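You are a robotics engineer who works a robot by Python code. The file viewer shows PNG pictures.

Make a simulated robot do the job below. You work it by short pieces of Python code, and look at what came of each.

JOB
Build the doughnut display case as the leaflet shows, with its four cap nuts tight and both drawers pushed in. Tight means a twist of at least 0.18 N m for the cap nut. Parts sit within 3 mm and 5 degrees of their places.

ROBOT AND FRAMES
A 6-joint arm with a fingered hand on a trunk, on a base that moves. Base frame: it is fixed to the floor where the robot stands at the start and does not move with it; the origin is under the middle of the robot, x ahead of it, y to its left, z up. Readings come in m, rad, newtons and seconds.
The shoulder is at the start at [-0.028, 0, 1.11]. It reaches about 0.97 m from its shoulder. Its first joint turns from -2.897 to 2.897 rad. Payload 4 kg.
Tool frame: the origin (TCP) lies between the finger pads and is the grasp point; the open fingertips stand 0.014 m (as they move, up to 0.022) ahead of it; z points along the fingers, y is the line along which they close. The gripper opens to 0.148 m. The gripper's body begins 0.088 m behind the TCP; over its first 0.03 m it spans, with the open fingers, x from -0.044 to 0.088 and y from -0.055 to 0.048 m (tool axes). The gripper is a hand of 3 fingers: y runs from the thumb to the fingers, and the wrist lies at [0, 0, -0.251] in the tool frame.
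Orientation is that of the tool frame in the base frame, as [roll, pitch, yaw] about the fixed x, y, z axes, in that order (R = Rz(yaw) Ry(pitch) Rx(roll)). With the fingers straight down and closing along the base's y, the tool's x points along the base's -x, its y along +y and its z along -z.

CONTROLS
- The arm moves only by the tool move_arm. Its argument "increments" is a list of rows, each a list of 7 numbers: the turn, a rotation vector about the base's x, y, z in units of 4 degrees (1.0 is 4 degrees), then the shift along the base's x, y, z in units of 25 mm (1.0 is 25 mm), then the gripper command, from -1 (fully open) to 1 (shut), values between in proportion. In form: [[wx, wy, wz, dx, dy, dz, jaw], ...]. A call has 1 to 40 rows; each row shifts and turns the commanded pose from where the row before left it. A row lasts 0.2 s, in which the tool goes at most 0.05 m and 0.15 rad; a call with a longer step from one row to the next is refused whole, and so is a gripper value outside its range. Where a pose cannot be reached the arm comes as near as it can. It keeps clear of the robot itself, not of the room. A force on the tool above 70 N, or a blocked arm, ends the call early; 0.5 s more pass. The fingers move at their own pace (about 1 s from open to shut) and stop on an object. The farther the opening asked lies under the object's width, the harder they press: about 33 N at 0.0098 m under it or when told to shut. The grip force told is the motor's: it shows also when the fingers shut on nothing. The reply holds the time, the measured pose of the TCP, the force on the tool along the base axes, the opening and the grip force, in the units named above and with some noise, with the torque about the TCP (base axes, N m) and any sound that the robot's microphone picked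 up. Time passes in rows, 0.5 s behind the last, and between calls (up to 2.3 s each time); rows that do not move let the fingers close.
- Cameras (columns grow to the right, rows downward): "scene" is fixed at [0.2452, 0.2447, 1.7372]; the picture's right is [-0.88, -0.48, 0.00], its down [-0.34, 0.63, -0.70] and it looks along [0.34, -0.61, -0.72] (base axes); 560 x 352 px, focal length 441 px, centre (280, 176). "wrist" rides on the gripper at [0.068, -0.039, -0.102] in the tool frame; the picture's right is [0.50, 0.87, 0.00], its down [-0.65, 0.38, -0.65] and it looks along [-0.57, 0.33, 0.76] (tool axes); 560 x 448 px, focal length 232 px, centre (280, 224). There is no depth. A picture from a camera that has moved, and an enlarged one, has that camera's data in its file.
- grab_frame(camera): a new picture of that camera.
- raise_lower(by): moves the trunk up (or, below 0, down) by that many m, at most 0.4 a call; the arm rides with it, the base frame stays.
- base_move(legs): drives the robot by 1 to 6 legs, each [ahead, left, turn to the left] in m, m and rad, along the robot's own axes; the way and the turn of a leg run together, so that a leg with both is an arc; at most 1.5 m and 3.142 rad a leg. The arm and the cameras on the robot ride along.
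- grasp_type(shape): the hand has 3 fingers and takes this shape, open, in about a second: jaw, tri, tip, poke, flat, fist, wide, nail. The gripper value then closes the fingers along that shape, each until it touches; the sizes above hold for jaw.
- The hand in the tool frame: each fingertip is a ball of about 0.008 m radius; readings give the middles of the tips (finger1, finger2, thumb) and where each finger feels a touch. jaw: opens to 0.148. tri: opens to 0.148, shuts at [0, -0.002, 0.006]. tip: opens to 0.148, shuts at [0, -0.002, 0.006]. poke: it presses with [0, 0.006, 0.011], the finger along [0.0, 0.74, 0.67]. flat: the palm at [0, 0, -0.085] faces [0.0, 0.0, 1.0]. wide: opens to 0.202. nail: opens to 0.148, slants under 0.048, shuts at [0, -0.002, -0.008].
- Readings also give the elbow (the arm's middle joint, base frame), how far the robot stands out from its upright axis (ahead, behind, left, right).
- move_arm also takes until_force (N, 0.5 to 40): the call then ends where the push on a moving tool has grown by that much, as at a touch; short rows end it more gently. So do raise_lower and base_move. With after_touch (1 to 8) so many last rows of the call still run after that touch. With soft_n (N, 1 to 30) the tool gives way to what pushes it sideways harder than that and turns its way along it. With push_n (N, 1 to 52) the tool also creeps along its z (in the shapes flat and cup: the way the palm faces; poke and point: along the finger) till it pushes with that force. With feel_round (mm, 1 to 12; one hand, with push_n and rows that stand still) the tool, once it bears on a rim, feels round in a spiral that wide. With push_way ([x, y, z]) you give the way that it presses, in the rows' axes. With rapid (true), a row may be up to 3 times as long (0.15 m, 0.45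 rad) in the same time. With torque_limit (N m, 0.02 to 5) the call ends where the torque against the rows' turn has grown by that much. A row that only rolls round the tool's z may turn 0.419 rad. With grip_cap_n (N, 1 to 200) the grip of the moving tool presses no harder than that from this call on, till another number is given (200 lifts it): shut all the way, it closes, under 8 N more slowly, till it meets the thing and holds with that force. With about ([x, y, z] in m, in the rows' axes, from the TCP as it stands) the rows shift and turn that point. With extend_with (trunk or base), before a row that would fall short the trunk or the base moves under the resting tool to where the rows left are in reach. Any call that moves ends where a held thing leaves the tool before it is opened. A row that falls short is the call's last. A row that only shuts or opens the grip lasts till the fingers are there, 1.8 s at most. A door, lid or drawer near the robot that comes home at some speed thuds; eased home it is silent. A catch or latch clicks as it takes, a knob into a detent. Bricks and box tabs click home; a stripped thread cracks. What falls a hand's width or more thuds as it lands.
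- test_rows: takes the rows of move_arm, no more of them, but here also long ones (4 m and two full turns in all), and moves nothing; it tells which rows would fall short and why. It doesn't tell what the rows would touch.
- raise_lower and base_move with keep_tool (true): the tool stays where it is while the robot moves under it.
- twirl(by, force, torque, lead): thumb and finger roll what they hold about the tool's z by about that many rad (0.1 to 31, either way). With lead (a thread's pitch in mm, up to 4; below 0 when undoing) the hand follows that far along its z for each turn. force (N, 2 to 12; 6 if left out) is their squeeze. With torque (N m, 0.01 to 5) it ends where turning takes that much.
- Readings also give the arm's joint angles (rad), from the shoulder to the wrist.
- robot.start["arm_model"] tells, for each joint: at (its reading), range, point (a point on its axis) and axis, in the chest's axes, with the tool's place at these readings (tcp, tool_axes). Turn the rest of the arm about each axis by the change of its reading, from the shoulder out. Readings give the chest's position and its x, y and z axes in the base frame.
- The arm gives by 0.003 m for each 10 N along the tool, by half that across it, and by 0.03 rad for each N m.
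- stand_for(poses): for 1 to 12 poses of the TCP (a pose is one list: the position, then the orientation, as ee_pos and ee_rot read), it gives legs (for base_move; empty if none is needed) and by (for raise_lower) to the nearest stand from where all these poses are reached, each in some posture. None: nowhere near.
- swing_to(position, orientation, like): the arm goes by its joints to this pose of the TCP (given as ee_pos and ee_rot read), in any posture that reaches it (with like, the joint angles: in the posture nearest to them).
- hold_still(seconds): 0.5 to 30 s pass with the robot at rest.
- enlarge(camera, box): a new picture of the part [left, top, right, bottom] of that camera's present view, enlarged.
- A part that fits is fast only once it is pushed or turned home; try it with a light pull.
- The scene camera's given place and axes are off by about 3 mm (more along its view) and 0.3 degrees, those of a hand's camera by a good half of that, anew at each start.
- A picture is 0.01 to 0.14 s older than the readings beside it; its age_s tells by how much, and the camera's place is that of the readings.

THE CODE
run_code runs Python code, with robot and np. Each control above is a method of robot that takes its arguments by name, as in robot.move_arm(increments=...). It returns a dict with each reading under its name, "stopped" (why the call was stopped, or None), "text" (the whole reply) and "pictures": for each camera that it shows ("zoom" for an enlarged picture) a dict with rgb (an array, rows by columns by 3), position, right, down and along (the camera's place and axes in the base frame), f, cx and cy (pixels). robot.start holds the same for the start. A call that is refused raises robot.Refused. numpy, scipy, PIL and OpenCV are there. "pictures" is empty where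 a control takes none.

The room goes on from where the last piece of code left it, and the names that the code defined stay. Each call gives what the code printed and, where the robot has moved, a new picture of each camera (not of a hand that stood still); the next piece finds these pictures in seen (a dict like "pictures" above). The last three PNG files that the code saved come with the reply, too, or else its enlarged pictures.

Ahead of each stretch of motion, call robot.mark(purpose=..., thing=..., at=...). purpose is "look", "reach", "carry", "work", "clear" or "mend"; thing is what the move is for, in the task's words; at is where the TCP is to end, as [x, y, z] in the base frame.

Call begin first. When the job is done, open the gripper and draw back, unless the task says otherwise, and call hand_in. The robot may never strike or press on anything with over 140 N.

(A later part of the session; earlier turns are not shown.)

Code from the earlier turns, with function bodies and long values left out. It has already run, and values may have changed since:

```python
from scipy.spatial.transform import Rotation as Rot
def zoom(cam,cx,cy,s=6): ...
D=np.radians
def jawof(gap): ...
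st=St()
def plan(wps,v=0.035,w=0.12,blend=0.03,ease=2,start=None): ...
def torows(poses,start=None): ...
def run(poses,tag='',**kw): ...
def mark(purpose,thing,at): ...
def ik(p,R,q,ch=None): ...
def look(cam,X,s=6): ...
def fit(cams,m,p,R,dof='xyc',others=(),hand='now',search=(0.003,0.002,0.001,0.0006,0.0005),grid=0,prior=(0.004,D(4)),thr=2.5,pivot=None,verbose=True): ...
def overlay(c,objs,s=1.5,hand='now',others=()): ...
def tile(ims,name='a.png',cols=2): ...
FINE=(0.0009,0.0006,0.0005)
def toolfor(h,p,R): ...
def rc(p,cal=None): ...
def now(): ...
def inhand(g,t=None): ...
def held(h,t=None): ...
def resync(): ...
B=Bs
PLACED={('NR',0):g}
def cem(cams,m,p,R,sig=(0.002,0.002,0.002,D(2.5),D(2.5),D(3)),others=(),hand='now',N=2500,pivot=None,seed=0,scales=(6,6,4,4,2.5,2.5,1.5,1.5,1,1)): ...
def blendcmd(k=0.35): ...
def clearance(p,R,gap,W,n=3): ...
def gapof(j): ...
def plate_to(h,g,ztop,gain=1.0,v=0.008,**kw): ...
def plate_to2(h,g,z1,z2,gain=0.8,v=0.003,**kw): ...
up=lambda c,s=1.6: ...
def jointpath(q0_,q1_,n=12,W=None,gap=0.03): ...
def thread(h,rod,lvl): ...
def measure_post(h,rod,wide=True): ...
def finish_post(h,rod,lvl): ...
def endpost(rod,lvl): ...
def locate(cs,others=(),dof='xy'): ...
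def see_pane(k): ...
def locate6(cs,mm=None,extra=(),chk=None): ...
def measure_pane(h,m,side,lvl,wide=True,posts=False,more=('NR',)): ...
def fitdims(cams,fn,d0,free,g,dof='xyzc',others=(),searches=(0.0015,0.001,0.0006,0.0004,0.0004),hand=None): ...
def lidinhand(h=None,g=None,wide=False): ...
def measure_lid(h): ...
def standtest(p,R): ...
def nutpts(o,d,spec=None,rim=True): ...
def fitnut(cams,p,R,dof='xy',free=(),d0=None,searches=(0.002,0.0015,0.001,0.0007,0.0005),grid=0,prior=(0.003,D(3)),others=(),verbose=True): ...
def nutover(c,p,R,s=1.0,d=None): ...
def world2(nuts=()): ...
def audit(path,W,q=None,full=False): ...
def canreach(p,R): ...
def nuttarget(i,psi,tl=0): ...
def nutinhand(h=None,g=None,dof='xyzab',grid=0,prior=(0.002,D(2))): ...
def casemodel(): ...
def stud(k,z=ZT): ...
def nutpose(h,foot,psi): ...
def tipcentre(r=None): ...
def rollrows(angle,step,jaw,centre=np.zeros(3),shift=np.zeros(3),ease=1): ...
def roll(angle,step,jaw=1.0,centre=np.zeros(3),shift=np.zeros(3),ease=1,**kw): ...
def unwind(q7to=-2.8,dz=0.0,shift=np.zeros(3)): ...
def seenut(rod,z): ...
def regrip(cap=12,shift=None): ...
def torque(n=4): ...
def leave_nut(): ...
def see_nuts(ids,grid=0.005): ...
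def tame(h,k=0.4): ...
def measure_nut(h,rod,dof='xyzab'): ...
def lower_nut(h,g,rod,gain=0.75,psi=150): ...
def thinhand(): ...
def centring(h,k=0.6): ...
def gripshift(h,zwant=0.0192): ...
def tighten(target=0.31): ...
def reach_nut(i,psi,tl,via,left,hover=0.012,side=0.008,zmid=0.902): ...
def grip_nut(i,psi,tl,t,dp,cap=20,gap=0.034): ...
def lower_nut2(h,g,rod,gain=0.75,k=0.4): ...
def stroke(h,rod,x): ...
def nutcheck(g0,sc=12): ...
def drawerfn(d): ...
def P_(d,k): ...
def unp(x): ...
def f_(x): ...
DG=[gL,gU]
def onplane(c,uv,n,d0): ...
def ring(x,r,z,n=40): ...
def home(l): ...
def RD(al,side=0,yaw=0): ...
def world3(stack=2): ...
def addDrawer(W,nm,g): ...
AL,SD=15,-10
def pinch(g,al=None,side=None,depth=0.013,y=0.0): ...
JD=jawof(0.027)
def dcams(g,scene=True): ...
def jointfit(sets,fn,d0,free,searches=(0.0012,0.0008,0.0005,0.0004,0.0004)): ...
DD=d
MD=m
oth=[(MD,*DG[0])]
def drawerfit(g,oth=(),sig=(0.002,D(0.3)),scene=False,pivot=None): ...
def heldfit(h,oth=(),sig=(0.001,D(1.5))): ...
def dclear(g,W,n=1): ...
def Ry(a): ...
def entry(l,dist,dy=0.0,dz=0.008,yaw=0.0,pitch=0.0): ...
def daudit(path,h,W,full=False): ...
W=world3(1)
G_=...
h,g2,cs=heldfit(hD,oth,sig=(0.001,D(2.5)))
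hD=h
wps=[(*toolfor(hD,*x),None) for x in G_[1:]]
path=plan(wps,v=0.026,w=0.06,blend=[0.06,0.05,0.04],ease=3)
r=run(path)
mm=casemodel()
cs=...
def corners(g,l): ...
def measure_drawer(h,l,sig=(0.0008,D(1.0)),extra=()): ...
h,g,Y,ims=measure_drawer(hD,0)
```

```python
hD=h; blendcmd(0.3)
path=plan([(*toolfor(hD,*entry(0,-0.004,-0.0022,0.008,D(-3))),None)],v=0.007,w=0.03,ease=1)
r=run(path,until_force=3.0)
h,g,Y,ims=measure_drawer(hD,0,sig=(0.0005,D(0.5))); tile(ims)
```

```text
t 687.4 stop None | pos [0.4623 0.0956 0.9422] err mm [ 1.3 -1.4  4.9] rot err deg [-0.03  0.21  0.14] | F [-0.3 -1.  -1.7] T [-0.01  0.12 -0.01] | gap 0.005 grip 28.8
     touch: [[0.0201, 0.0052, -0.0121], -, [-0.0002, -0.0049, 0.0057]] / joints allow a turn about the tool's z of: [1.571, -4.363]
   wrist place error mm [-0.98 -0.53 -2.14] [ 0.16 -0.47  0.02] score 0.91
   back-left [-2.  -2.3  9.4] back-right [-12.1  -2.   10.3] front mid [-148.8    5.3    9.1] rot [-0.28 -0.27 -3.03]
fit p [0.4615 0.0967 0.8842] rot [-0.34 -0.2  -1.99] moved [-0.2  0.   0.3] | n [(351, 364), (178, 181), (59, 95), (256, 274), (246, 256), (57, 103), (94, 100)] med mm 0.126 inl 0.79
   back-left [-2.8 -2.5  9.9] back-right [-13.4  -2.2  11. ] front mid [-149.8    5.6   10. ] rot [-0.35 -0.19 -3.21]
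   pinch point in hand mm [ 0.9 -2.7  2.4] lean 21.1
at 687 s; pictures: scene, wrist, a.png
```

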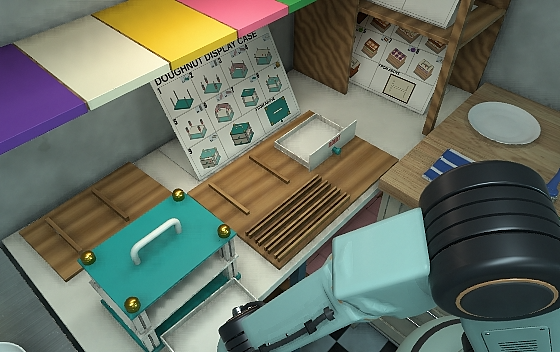

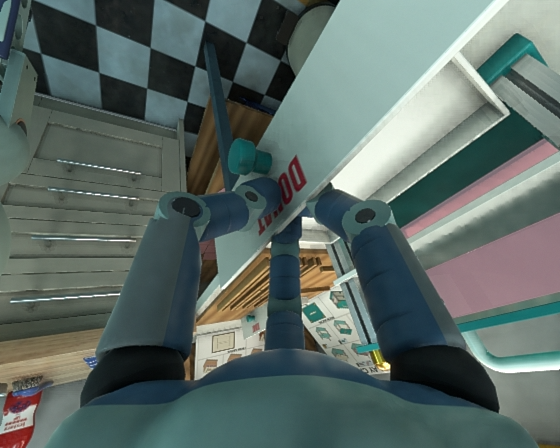

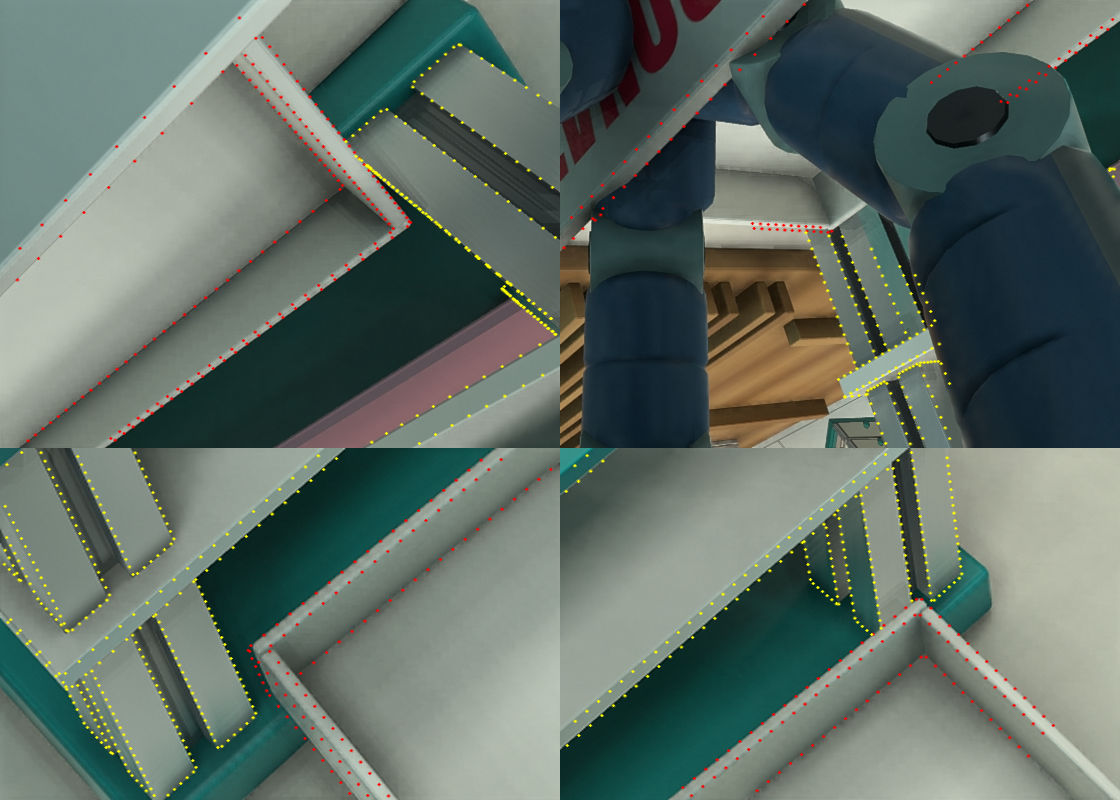

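```python
hD=h; blendcmd(0.1)
def sweep(h,l,to=0.06):
    G_=[entry(l,0.002,-0.0024,0.009,D(-3.1)),entry(l,0.007,0.0016,0.009,D(-3.1)),entry(l,0.014,0.0016,0.008,D(-2.4)),entry(l,0.032,0.0006,0.007,D(-0.6)),entry(l,to,0.0003,0.006,0)]
    return plan([(*toolfor(h,*x),None) for x in G_],v=0.004,w=0.025,blend=0.001,ease=1)
path=sweep(hD,0); print(len(path))
r=run(path,until_force=2.8)
h,g,Y,ims=measure_drawer(hD,0,sig=(0.0005,D(0.7))); tile(ims)
```

```text
19
 t 691.7 stop None | pos [0.5293 0.0917 0.9373] err mm [-0.  -0.7  1.7] rot err deg [-0.37  0.53 -0.38] | F [-0.9 -0.1 -2.5] T [-0.03  0.14  0.  ] | gap 0.0049 grip 28.5
     touch: [[0.018, 0.004, -0.0109], -, [0.0004, -0.0052, 0.0052]] / joints allow a turn about the tool's z of: [1.92, -4.014]
   wrist place error mm [-0.97  0.58 -0.95] [ 0.   -0.39 -0.02] score 0.86
   back-left [59.3  0.7  4.5] back-right [61.   0.7  5.9] front mid [-81.7  -0.6   5.1] rot [-0.44 -0.04  0.51]
fit p [0.5297 0.092  0.8793] rot [-0.44 -0.04  1.73] moved [-0.3  0.   0.2] | n [(333, 354), (135, 148), (119, 142), (216, 244), (40, 40), (43, 44)] med mm 0.15 inl 0.77
   back-left [59.4  0.7  4.5] back-right [61.1  0.7  5.9] front mid [-81.7  -0.6   5.1] rot [-0.44 -0.04  0.51]
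   pinch point in hand mm [ 0.4 -2.4  4.2] lean 20.8
at 692 s; pictures: scene, wrist, a.png
```

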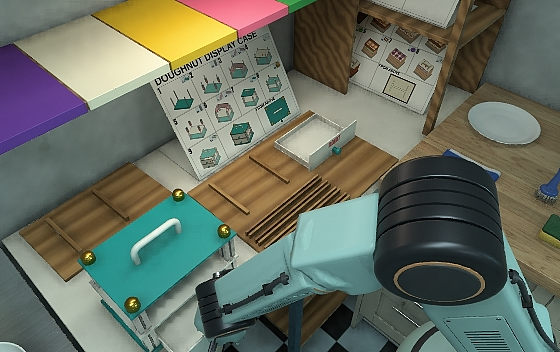

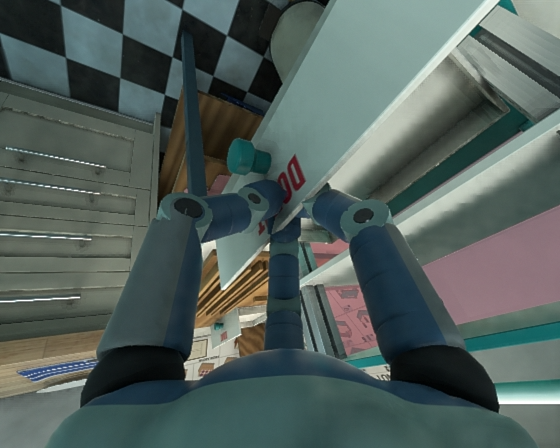

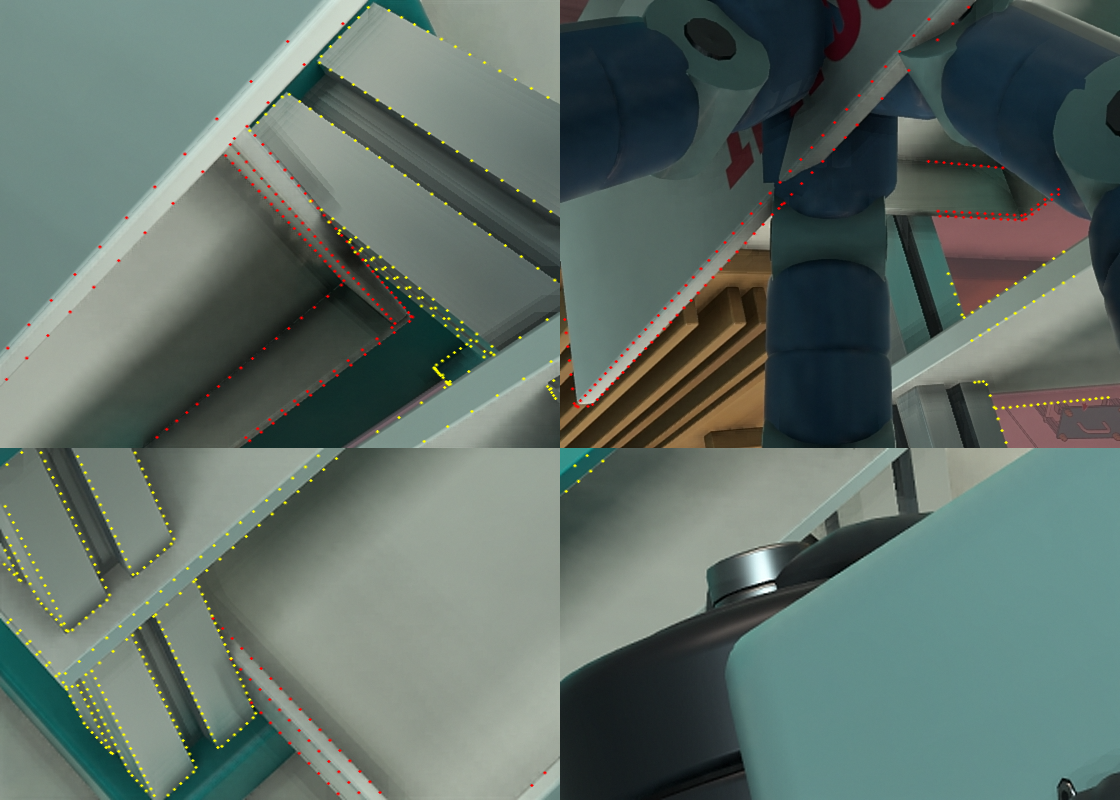

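```python
hD=h; W=world3(1)
for x in (-0.036,-0.033,-0.030,-0.027):
    g_=(home(0)[0]+B[1]@[x,0,0.0005],B[1]); p,R=toolfor(hD,*g_); Wd=addDrawer({},'d',g_)
    print(x,clearance(p,R,0.004,W,2),clearance(p,R,0.018,W,1),[clearance(p+[0,0,dz],R,0.018,W,1) for dz in (0.012,0.024)],[clearance(p+[0,0,dz],R,0.018,Wd,1) for dz in (0,0.024,0.028)])
```

```text
-0.036 [(15.4, 'x3', 'f0.1'), (19.1, 'x7', 'body')] [(12.2, 'x3', 'f0.1')] [[(13.1, 'x3', 'f0.2')], [(12.9, 'x3', 'f0.2')]] [[(-0.7, 'd.0', 'f1.2')], [(4.0, 'd.0', 'f2.2')], [(5.8, 'd.0', 'f2.2')]]
-0.033 [(12.4, 'x3', 'f0.1'), (16.2, 'x7', 'body')] [(9.2, 'x3', 'f0.1')] [[(10.1, 'x3', 'f0.2')], [(10.0, 'x3', 'f0.2')]] [[(-0.7, 'd.0', 'f1.2')], [(4.0, 'd.0', 'f2.2')], [(5.8, 'd.0', 'f2.2')]]
-0.03 [(9.4, 'x3', 'f0.1'), (13.3, 'x7', 'body')] [(6.2, 'x3', 'f0.1')] [[(7.1, 'x3', 'f0.2')], [(7.0, 'x3', 'f0.2')]] [[(-0.7, 'd.0', 'f1.2')], [(4.0, 'd.0', 'f2.2')], [(5.8, 'd.0', 'f2.2')]]
-0.027 [(6.4, 'x3', 'f0.1'), (10.4, 'x7', 'body')] [(3.2, 'x3', 'f0.1')] [[(4.1, 'x3', 'f0.2')], [(4.0, 'x3', 'f0.2')]] [[(-0.7, 'd.0', 'f1.2')], [(4.0, 'd.0', 'f2.2')], [(5.8, 'd.0', 'f2.2')]]
at 692 s; pictures: none, as the robot has not moved
```

```python
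blendcmd(0.2)
def at_(l,x,dz,pitch=0.0): return home(l)[0]+B[1]@[x,0.0001,dz],B[1]@Ry(pitch)
path=plan([(*toolfor(hD,*at_(0,-0.040,0.0035)),None),(*toolfor(hD,*at_(0,-0.031,0.003)),None),(*toolfor(hD,*at_(0,-0.031,-0.001)),None)],v=0.005,w=0.025,blend=0.002,ease=1)
r=run(path,until_force=3.5)
h,g,Y,ims=measure_drawer(hD,0,sig=(0.0005,D(0.7))); tile(ims)
```

```text
t 694.5 stop None | pos [0.5807 0.0947 0.9329] err mm [1.4 0.7 2.8] rot err deg [0.03 0.09 0.08] | F [-0.1 -0.9 -0.2] T [0.   0.11 0.01] | gap 0.0045 grip 28.3
     touch: [[0.0178, 0.004, -0.0107], -, [0.0009, -0.0061, 0.0097]] / joints allow a turn about the tool's z of: [2.094, -3.84]
   wrist place error mm [-1.77 -1.64 -0.32] [ 0.28 -0.01  0.45] score 0.86
   back-left [110.5  -2.9   3.1] back-right [105.7  -2.9   2.2] front mid [-33.8   0.7   1. ] rot [ 0.26 -0.65 -1.45]
fit p [0.5772 0.0944 0.8758] rot [ 0.12 -0.86 -0.35] moved [-0.2 -0.2  0.3] | n [(185, 201), (89, 90), (71, 82), (131, 134), (34, 53), (22, 67)] med mm 0.145 inl 0.76
   back-left [110.3  -3.1   3.8] back-right [105.1  -3.1   3.4] front mid [-34.2   0.8   1.5] rot [ 0.11 -0.86 -1.57]
   pinch point in hand mm [ 0.9 -4.4  1.5] lean 20.1
at 695 s; pictures: scene, wrist, a.png
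```

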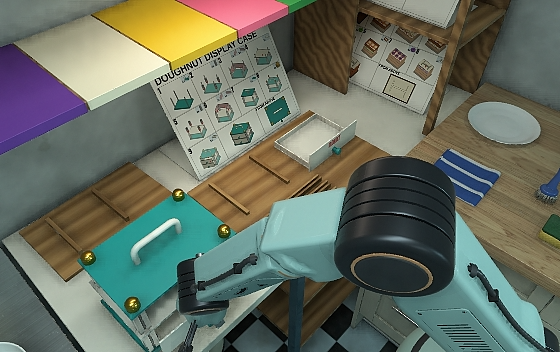

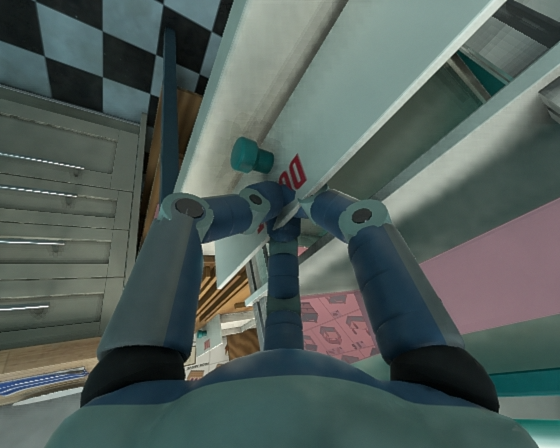

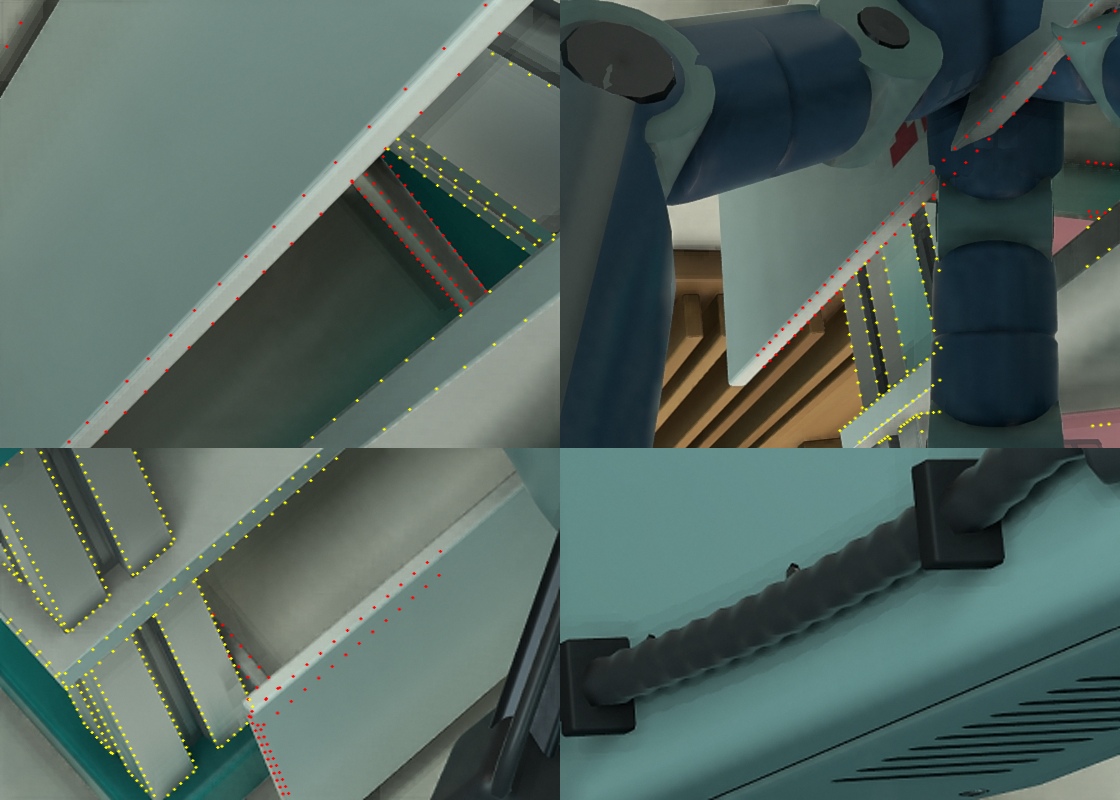

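```python
resync(); mark('clear','drawer',st.p+[0,0,0.028])
r=run([(st.p+[0.0005,0,0],st.R,jawof(0.019))]); print(r['fingertips'])
def freefit(g,l,extra=(),dof='xyc'):
    t=now(); mm=casemodel(); p,R=home(l)
    cw=[rc(robot.grab_frame(camera='wrist')['pictures']['wrist']),look('wrist',p+R@[-0.01,0.09,0.03],3),look('wrist',g[0]+R@[0,-0.095,0.04],3)]
    sc=[look('scene',p+R@[-0.01,0.05,0.03],6),look('scene',g[0]+R@[0,0.09,0.04],10)]
    oth=[(mm,*B)]+list(extra)
    g=cem(sc,MD,*g,sig=(0.003,0.0005,1e-5,1e-5,1e-5,D(0.4)),others=oth,N=800); g=fit(sc,MD,*g,dof=dof,search=FINE,others=oth,prior=(0.002,D(0.3))); corners(g,l)
    Tf=locate6(cw,mm,extra=[(MD,*g)]+list(extra)); t=Tf(t); st.pc,st.Rc=st.p.copy(),st.R.copy(); st.p,st.R=t
    return g,[overlay(c,[(MD,*g),(mm,*B)],1.0,others=extra) for c in (cw[0],cw[1],sc[0],sc[1])]
g,ims=freefit(at_(0,-0.031,0),0); tile(ims)
Rp=B[1]@RD(22,SD)
def pushpose(g,gap=0.0,z=0.023):
    Wk={'k':addDrawer({},'d',g)['d.knob']}; p=g[0]+g[1]@[-0.06,0,z]-Rp@[0,0.004,0.006]
    for i in range(6): p=p+g[1][:,0]*(clearance(p,Rp,0.001,Wk,1)[0][0]/1000-gap)
    return p
for l in (0,1):
    p=pushpose(home(l)); W=addDrawer(world3(1),'d',home(l)); 
    if l: addDrawer(W,'e',home(0))
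    print(l,p,clearance(p,Rp,0.001,W,4))
```

```text
t 695.9 stop None | pos [0.5805 0.0948 0.9328] err mm [0.7 0.3 1.2] rot err deg [-0.02  0.08  0.06] | F [ 0.4  0.  -0.4] T [ 0.   -0.01  0.  ] | gap 0.0198 grip 0.0
     joints allow a turn about the tool's z of: [2.094, -3.84]
[[0.0153, 0.009, 0.006], [-0.0166, 0.0093, 0.0056], [0.0001, -0.0178, 0.0054]]
fit p [0.5817 0.0939 0.8743] rot [-0.   -0.   -0.89] moved [-1.8 -0.   0. ] | n [(71, 72), (67, 73)] med mm 0.123 inl 0.91
   back-left [115.6  -5.    0. ] back-right [108.7  -4.9   0. ] front mid [-29.7   0.3  -0. ] rot [-0.   -0.   -2.11]
   wrist place error mm [-1.25 -1.01 -0.85] [ 0.24 -0.09  0.23] score 0.89
0 [0.5725 0.0942 0.9013] [(0.0, 'd.knob', 'f1.2'), (18.7, 'x3', 'f1.1'), (20.4, 'd.0', 'f0.0'), (24.8, 'table', 'f2.2')]
1 [0.5725 0.0942 0.976 ] [(0.0, 'd.knob', 'f1.2'), (18.5, 'x7', 'f1.1'), (20.4, 'd.0', 'f0.0'), (26.9, 'x3', 'f0.2')]
at 696 s; pictures: scene, wrist, a.png
```

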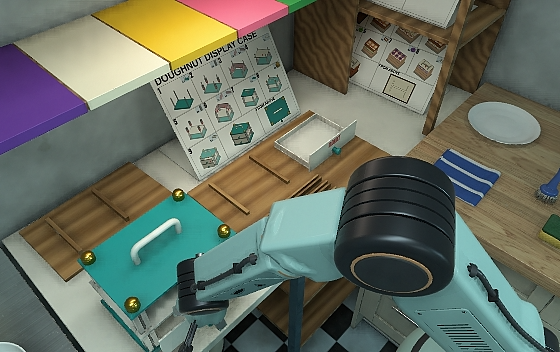

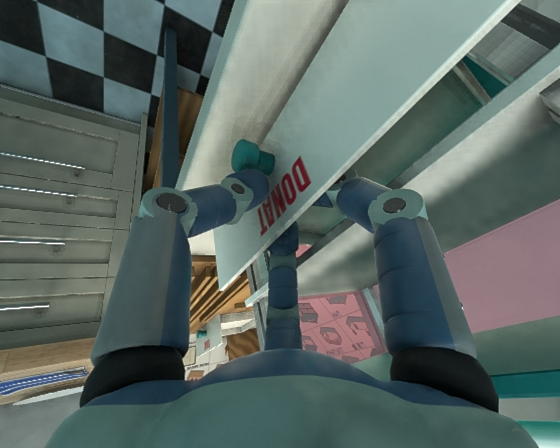

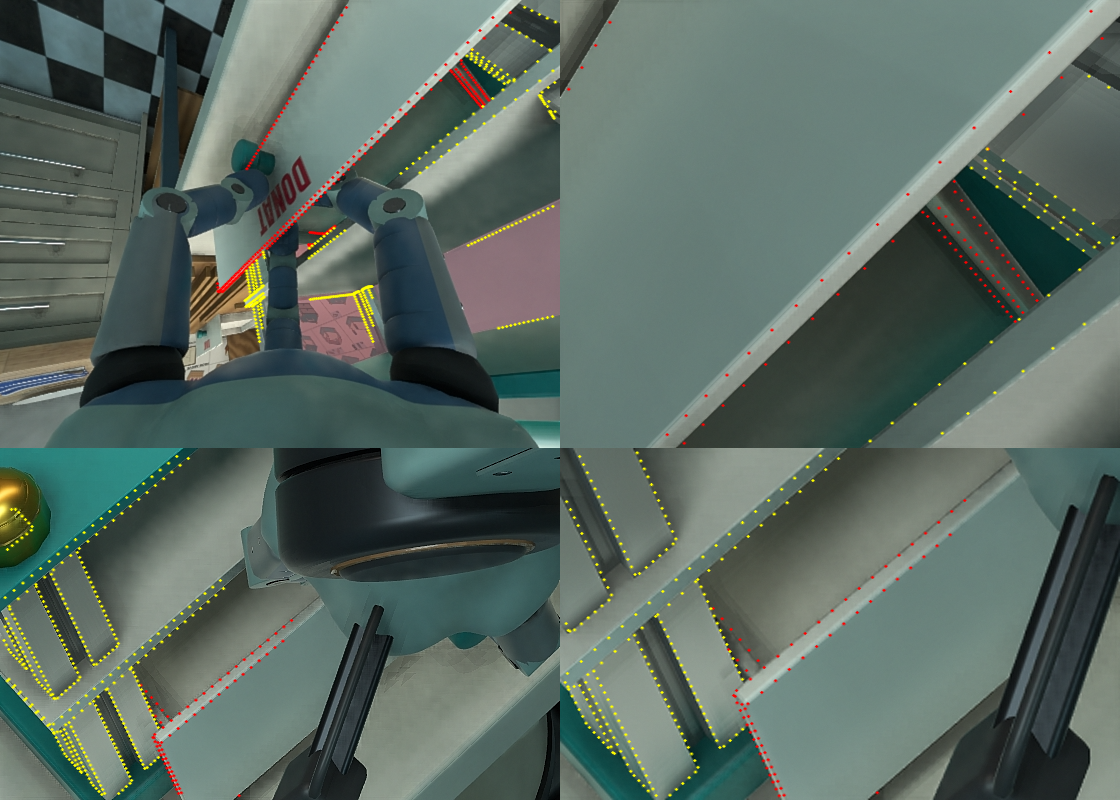

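```python
def toknob(g,l,W,dy=-0.002):
    pp=pushpose(g,0.008)+B[1]@[0,dy,0]; up_=st.p+[0.0005,0,0.031]
    wps=[(up_,None,None),(np.array([pp[0]+0.002,pp[1],up_[2]-0.004]),Rp,0.9),(np.array([pp[0]-0.006,pp[1],pp[2]+0.012]),Rp,1.0),(pp,Rp,1.0)]
    path=plan(wps,v=0.014,w=0.06,blend=[0.007,0.02,0.008],ease=1)
    q=np.array(st.r['joint angles'])
    for p,R,j in path: q,e=ik(p,R,q); print(np.round(p,3),round(gapof(j),3),clearance(p,R,max(gapof(j),0.002),W,2),np.round(q[3:],2),round(e,4))
    return path,pp
blendcmd(0.2); g0=g; W=addDrawer(world3(1),'d',g); path,pp=toknob(g,0,W)
```

```text
[0.579 0.094 0.937] 0.019 [(-1.2, 'd.0', 'f1.2'), (7.9, 'x3', 'f0.1')] [ 2.01 -0.46  0.44  0.92] 0.0
[0.579 0.094 0.95 ] 0.019 [(2.0, 'd.0', 'f0.2'), (8.0, 'x3', 'f0.2')] [ 2.   -0.43  0.47  0.89] 0.0
[0.576 0.094 0.96 ] 0.018 [(8.9, 'd.0', 'f0.2'), (12.0, 'x3', 'f0.2')] [ 2.   -0.41  0.49  0.87] 0.0
[0.564 0.094 0.96 ] 0.015 [(8.5, 'd.0', 'f0.2'), (24.8, 'x3', 'f0.2')] [ 2.04 -0.45  0.47  0.9 ] 0.0
[0.551 0.093 0.958] 0.011 [(15.2, 'd.0', 'f0.2'), (38.2, 'x3', 'f0.2')] [ 2.09 -0.49  0.45  0.94] 0.0
[0.541 0.093 0.953] 0.008 [(22.5, 'd.0', 'f0.2'), (36.7, 'd.knob', 'f0.2')] [ 2.12 -0.54  0.43  0.99] 0.0
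[0.535 0.093 0.945] 0.005 [(27.5, 'd.0', 'f1.2'), (30.3, 'd.knob', 'f0.2')] [ 2.15 -0.59  0.41  1.05] 0.0
[0.532 0.093 0.932] 0.003 [(21.4, 'd.knob', 'f0.2'), (30.9, 'd.0', 'f1.2')] [ 2.16 -0.64  0.38  1.11] 0.0
[0.53  0.093 0.92 ] 0.001 [(15.3, 'd.knob', 'f0.2'), (33.1, 'd.0', 'f1.1')] [ 2.17 -0.71  0.36  1.18] 0.0
[0.532 0.093 0.907] 0.0 [(10.6, 'd.knob', 'f1.2'), (30.9, 'd.0', 'f1.1')] [ 2.17 -0.76  0.33  1.24] 0.0
[0.535 0.093 0.901] 0.0 [(7.6, 'd.knob', 'f1.2'), (26.0, 'table', 'f2.2')] [ 2.16 -0.78  0.33  1.27] 0.0
at 696 s; pictures: none, as the robot has not moved
```

```python
mark('reach','drawer',pp); r=run(path,grip_cap_n=12)
pe=pushpose(home(0),-0.006)+B[1]@[0,-0.002,0]
mark('work','drawer',pe)
r=run(plan([(pe,None,None)],v=0.003,ease=1),until_force=3.5); print(r['fingertips'])
g,ims=freefit(at_(0,-0.001,0),0); tile(ims)
```

```text
t 698.5 stop None | pos [0.5365 0.0907 0.9014] err mm [ 1.8 -2.5  0.1] rot err deg [-0.2   0.19 -0.11] | F [ 0.  -0.4  0.3] T [-0.01 -0.01 -0.01] | gap 0.0 grip 12.2
     joints allow a turn about the tool's z of: [1.745, -4.189]
 t 702.0 stop stopped in row 15: the force on the tool changed by as much as was asked; the commanded pose now lies on the row's line, as far along as the tool got | pos [0.5728 0.0928 0.9034] err mm [-5.8  0.5  2.1] rot err deg [-0.2   0.19 -0.11] | F [-1.5 -0.1  0.6] T [-0.02 -0.01  0.04] | gap 0.0 grip 12.0
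     joints allow a turn about the tool's z of: [1.92, -4.014] / stopped in row 15: the force on the tool changed by as much as was asked; the commanded pose now lies on the row's line, as far along as the tool got
[[0.0055, 0.003, 0.0071], [-0.0052, 0.003, 0.0058], [0.0004, -0.0067, 0.0061]]
fit p [0.6113 0.0939 0.8743] rot [ 0.   -0.    1.09] moved [-0.2 -0.1  0. ] | n [(80, 80), (78, 78)] med mm 0.145 inl 0.88
   back-left [142.   -0.7   0. ] back-right [141.6  -0.7   0. ] front mid [-0.1 -0.4  0. ] rot [ 0.   -0.   -0.13]
   wrist place error mm [-0.92  1.46 -1.36] [-0.28 -0.39 -0.14] score 0.96
at 702 s; pictures: scene, wrist, a.png
```

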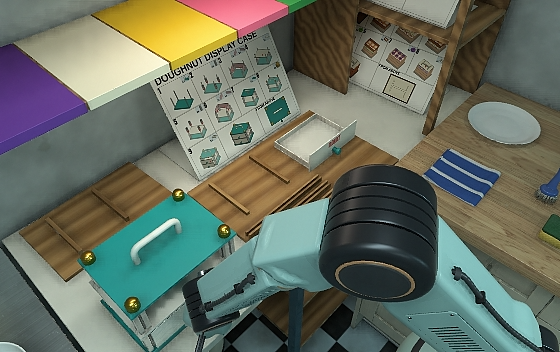

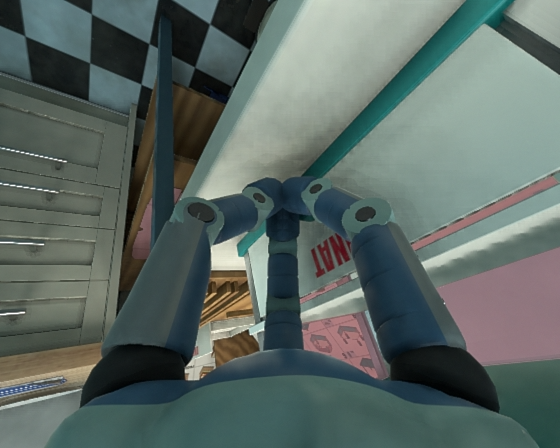

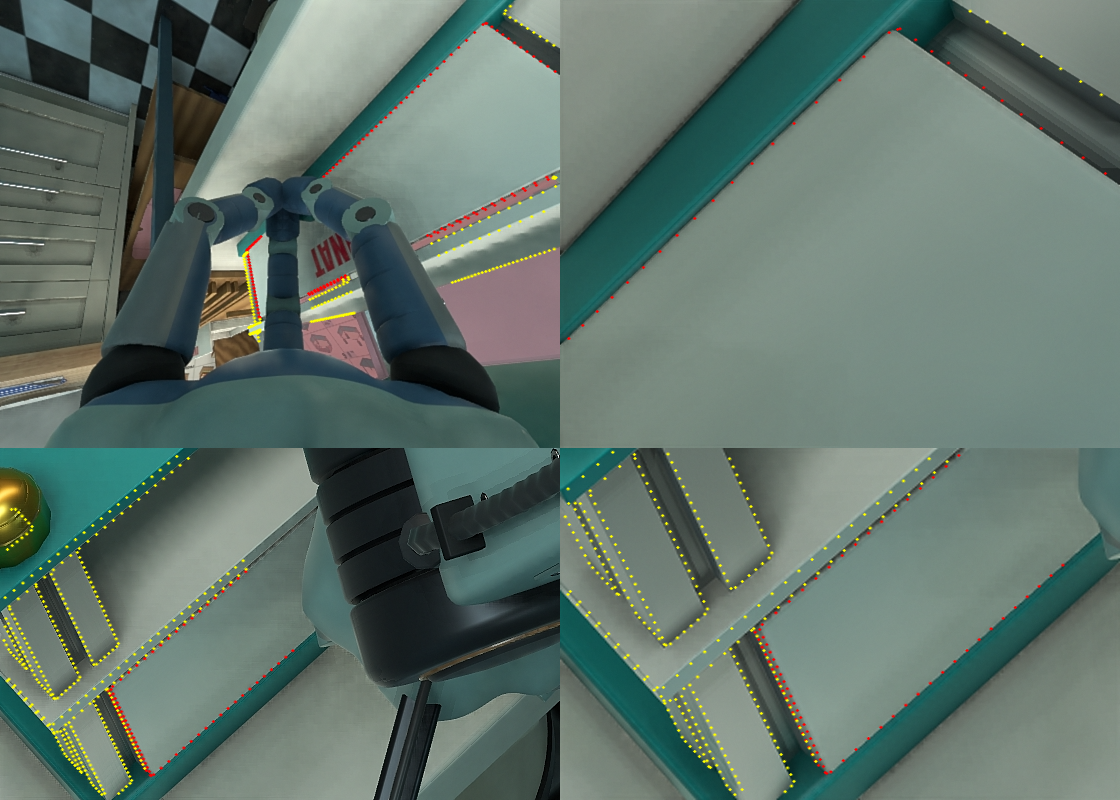

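```python
D0=g
cs=[rc(zoom('scene',314,142,5)),rc(zoom('scene',332,146,9)),rc(zoom('scene',294,138,9))]
g=fit(cs,MD,*DG[0],dof='xyc',search=(0.002,0.001,0.0006,0.0004)); DG[0]=g
tile([overlay(c,[(MD,*g)],1.0) for c in cs[:2]])
AL=19; resync(); tp,tR=pinch(DG[0]); W=addDrawer(world3(1),'e',D0)
wps=[(st.p+[-0.022,0,0.002],None,None),(np.array([0.535,0.02,0.96]),RD(17,SD),JD),(np.array([0.56,-0.15,1.0]),RD(17,SD),None),(tp+[-0.02,0.04,0.065],tR,None),(tp+[0,0,0.034],tR,None)]
path=plan(wps,v=0.04,w=0.14,blend=[0.012,0.06,0.08,0.03],ease=3)
out,q=audit(path,W,full=True); print(robot.test_rows(increments=torows(path))['text'])
```

```text
fit p [ 0.7148 -0.4892  0.87  ] rot [0.   0.   0.09] moved [-0.2 -0.1  0. ] | n [(652, 689), (218, 245), (289, 299)] med mm 0.13 inl 0.87
[0.562 0.092 0.903] (323, (6.3, 'e.knob', 'f0.2'), np.float64(0.0), np.float64(2.08), np.float64(0.35), np.float64(1.13))
[0.549 0.086 0.908] (332, (18.9, 'e.knob', 'f0.2'), np.float64(0.0), np.float64(2.12), np.float64(0.35), np.float64(1.12))
[0.544 0.063 0.926] (326, (28.8, 'e.knob', 'f0.2'), np.float64(0.0), np.float64(2.15), np.float64(0.37), np.float64(0.94))
[0.539 0.031 0.948] (320, (49.3, 'x3', 'f0.2'), np.float64(0.0), np.float64(2.17), np.float64(0.41), np.float64(0.73))
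[ 0.539 -0.003  0.964] (316, (47.8, 'x7', 'f1.0'), np.float64(0.0), np.float64(2.19), np.float64(0.42), np.float64(0.55))
[ 0.544 -0.041  0.974] (312, (41.6, 'x7', 'f0.0'), np.float64(0.0), np.float64(2.2), np.float64(0.42), np.float64(0.39))
[ 0.55  -0.079  0.983] (308, (36.3, 'x7', 'f0.0'), np.float64(0.0), np.float64(2.2), np.float64(0.41), np.float64(0.22))
[ 0.557 -0.117  0.991] (298, (41.2, 'x7', 'f0.0'), np.float64(0.0), np.float64(2.18), np.float64(0.42), np.float64(0.05))
[ 0.567 -0.154  0.996] (287, (66.6, 'x7', 'f0.0'), np.float64(0.0), np.float64(2.15), np.float64(0.42), np.float64(-0.11))
[ 0.58  -0.191  0.998] (275, (91.7, 'rack', 'f2.2'), np.float64(0.0), np.float64(2.09), np.float64(0.43), np.float64(-0.25))
[ 0.595 -0.227  0.998] (262, (91.4, 'rack', 'f2.2'), np.float64(0.0), np.float64(2.02), np.float64(0.45), np.float64(-0.37))
[ 0.611 -0.263  0.998] (245, (90.5, 'rack', 'f2.2'), np.float64(0.0), np.float64(1.94), np.float64(0.47), np.float64(-0.47))
[ 0.627 -0.299  0.997] (229, (89.7, 'rack', 'f2.2'), np.float64(0.0), np.float64(1.85), np.float64(0.5), np.float64(-0.55))
[ 0.643 -0.335  0.996] (212, (80.4, 'd0.0', 'f1.2'), np.float64(0.0), np.float64(1.75), np.float64(0.54), np.float64(-0.62))
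[ 0.66  -0.371  0.995] (197, (64.7, 'd0.0', 'f1.2'), np.float64(0.0), np.float64(1.63), np.float64(0.58), np.float64(-0.67))
[ 0.676 -0.407  0.995] (181, (50.8, 'd0.0', 'f0.2'), np.float64(0.0), np.float64(1.5), np.float64(0.63), np.float64(-0.71))
[ 0.692 -0.443  0.991] (167, (43.3, 'd0.0', 'f0.2'), np.float64(0.0), np.float64(1.36), np.float64(0.69), np.float64(-0.74))
[ 0.703 -0.466  0.98 ] (159, (31.1, 'd0.0', 'f0.2'), np.float64(0.0), np.float64(1.26), np.float64(0.72), np.float64(-0.76))
[ 0.71  -0.481  0.968] (156, (20.2, 'd0.0', 'f2.2'), np.float64(0.0), np.float64(1.19), np.float64(0.74), np.float64(-0.76))
[ 0.714 -0.488  0.963] (155, (13.6, 'd0.0', 'f2.2'), np.float64(0.0), np.float64(1.15), np.float64(0.75), np.float64(-0.77))
rows 20 wall shelf 155 nearest (6.3, 'e.knob', 'f0.2') ik 0.0 q end [ 2.09  0.96  0.    1.15  0.25  0.75 -0.77]
every row is in reach
fingertips at the last pose, as now bent (base frame): [[0.57, -0.653, 0.957], [0.567, -0.664, 0.959], [0.559, -0.657, 0.955]]
at 702 s; pictures: scene, wrist, a.png
```

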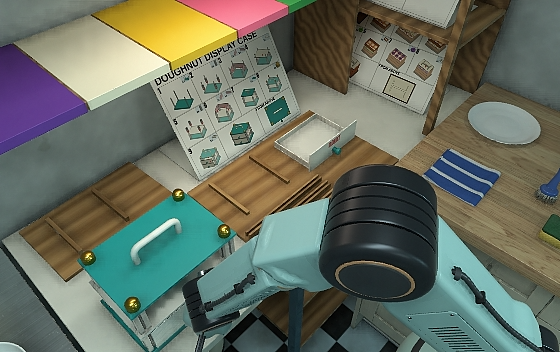

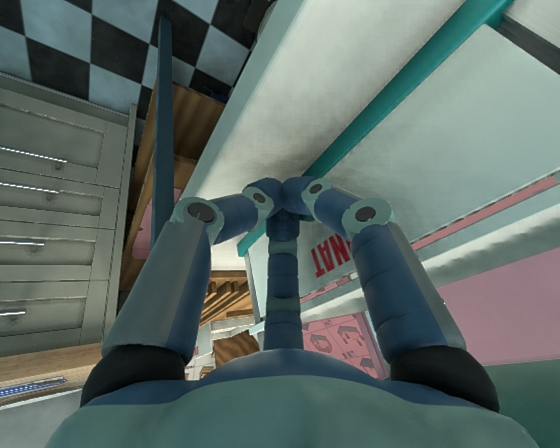

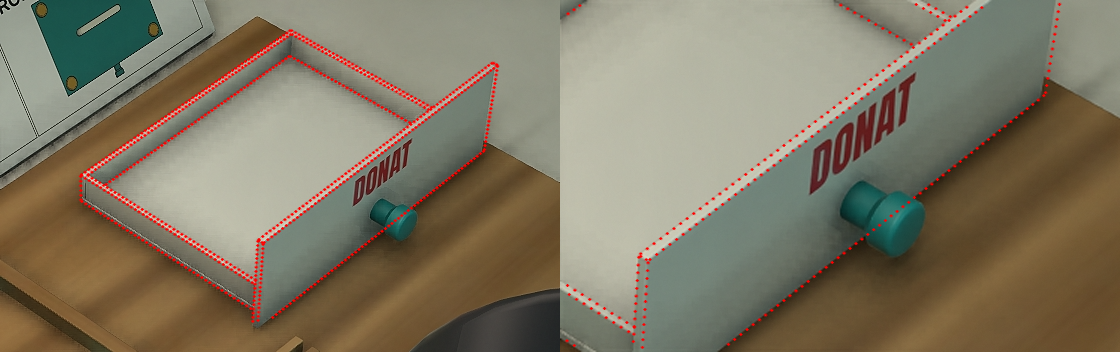

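```python
mark('reach','drawer',tp); r=run(path)
t=now(); h,gw,cs=drawerfit(DG[0],sig=(0.002,D(0.3))); print(np.round((gw[0]-DG[0][0])*1000,1)); tile([overlay(c,[(MD,*gw)],1.0) for c in cs[:2]])
```

```text
t 706.3 stop None | pos [ 0.7149 -0.4872  0.9617] err mm [ 0.7  0.9 -1. ] rot err deg [-0.08  0.11  0.  ] | F [-0.2  0.1  0.2] T [ 0.03 -0.   -0.02] | gap 0.0276 grip 0.1
     joints allow a turn about the tool's z of: [3.665, -2.269]
fit p [ 0.7153 -0.4882  0.8708] rot [-0.13  0.03 -0.04] moved [-0.  -0.   0.1] | n [(366, 403), (195, 197), (215, 216), (87, 87), (58, 62)] med mm 0.139 inl 0.87
   pinch point in hand mm [  4.2 -13.8  36.1]
[0.5 1.  0.8]
at 706 s; pictures: scene, wrist, a.png
```

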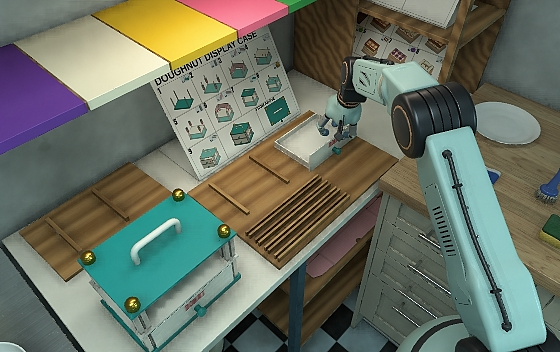

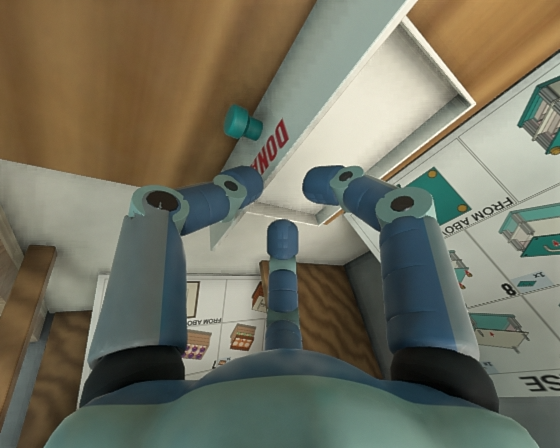

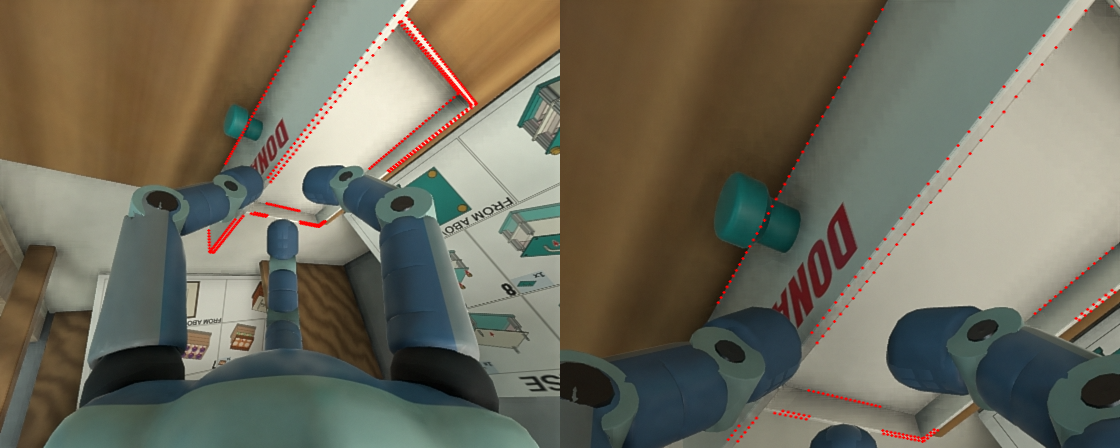

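```python
st.pc,st.Rc=st.p.copy(),st.R.copy(); st.p,st.R=t; blendcmd(0.3)
tp,tR=pinch(gw,depth=0.014)
r=run(plan([(tp+[0,0,0.022],tR,None),(tp,tR,None)],v=0.008,ease=1,blend=0.005),until_force=2.5)
h,g2,cs=drawerfit(gw)
if not r['stopped']:
    t=now(); d=np.clip((pinch(g2,depth=0.014)[0]-t[0])*0.7,-0.002,0.002); print(np.round(d*1000,1)); p1=st.p+d
    r=run([(p1,st.R,jawof(0.016))]+[(p1,st.R,1.0)]*4,grip_cap_n=24); print(r['fingertips'])
    h,g2,cs=drawerfit(g2,sig=(0.0015,D(1.5)),pivot=[0,0,0.052])
tile([overlay(c,[(MD,*g2)],1.0) for c in cs[:2]])
```

```text
t 708.0 stop None | pos [ 0.7154 -0.4893  0.9296] err mm [ 0.8 -2.4  1.1] rot err deg [ 0.11 -0.08 -0.07] | F [-0.4  0.5  0.3] T [ 0.02 -0.04  0.01] | gap 0.0276 grip 0.1
     joints allow a turn about the tool's z of: [3.665, -2.094]
fit p [ 0.7156 -0.4893  0.8711] rot [-0.14 -0.16 -0.1 ] moved [-0.1 -0.   0.1] | n [(395, 406), (190, 203), (181, 182), (81, 81), (104, 104)] med mm 0.123 inl 0.82
   pinch point in hand mm [ 1. -3.  6.]
[ 0.2  0.7 -0.8]
 t 709.7 stop None | pos [ 0.716  -0.4896  0.9282] err mm [ 1.2 -3.4  0.5] rot err deg [ 0.05 -0.03 -0.13] | F [ 0.3 -0.8  0.4] T [0.01 0.09 0.02] | gap 0.0039 grip 23.6
     mean force: [0.54, 0.12, 0.11] / touch: [-, -, [0.0002, -0.0073, 0.007]] / joints allow a turn about the tool's z of: [3.665, -2.094]
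[[0.0053, 0.0034, 0.0058], [-0.0065, 0.0033, 0.005], [0.0004, -0.0108, 0.0049]]
fit p [ 0.7153 -0.4886  0.8713] rot [-0.09 -0.14  0.05] moved [ 0.1 -0.  -0.1] | n [(356, 375), (169, 183), (182, 184), (77, 77), (74, 74)] med mm 0.129 inl 0.87
   pinch point in hand mm [ 0.8 -3.3  3.7]
at 710 s; pictures: scene, wrist, a.png
```

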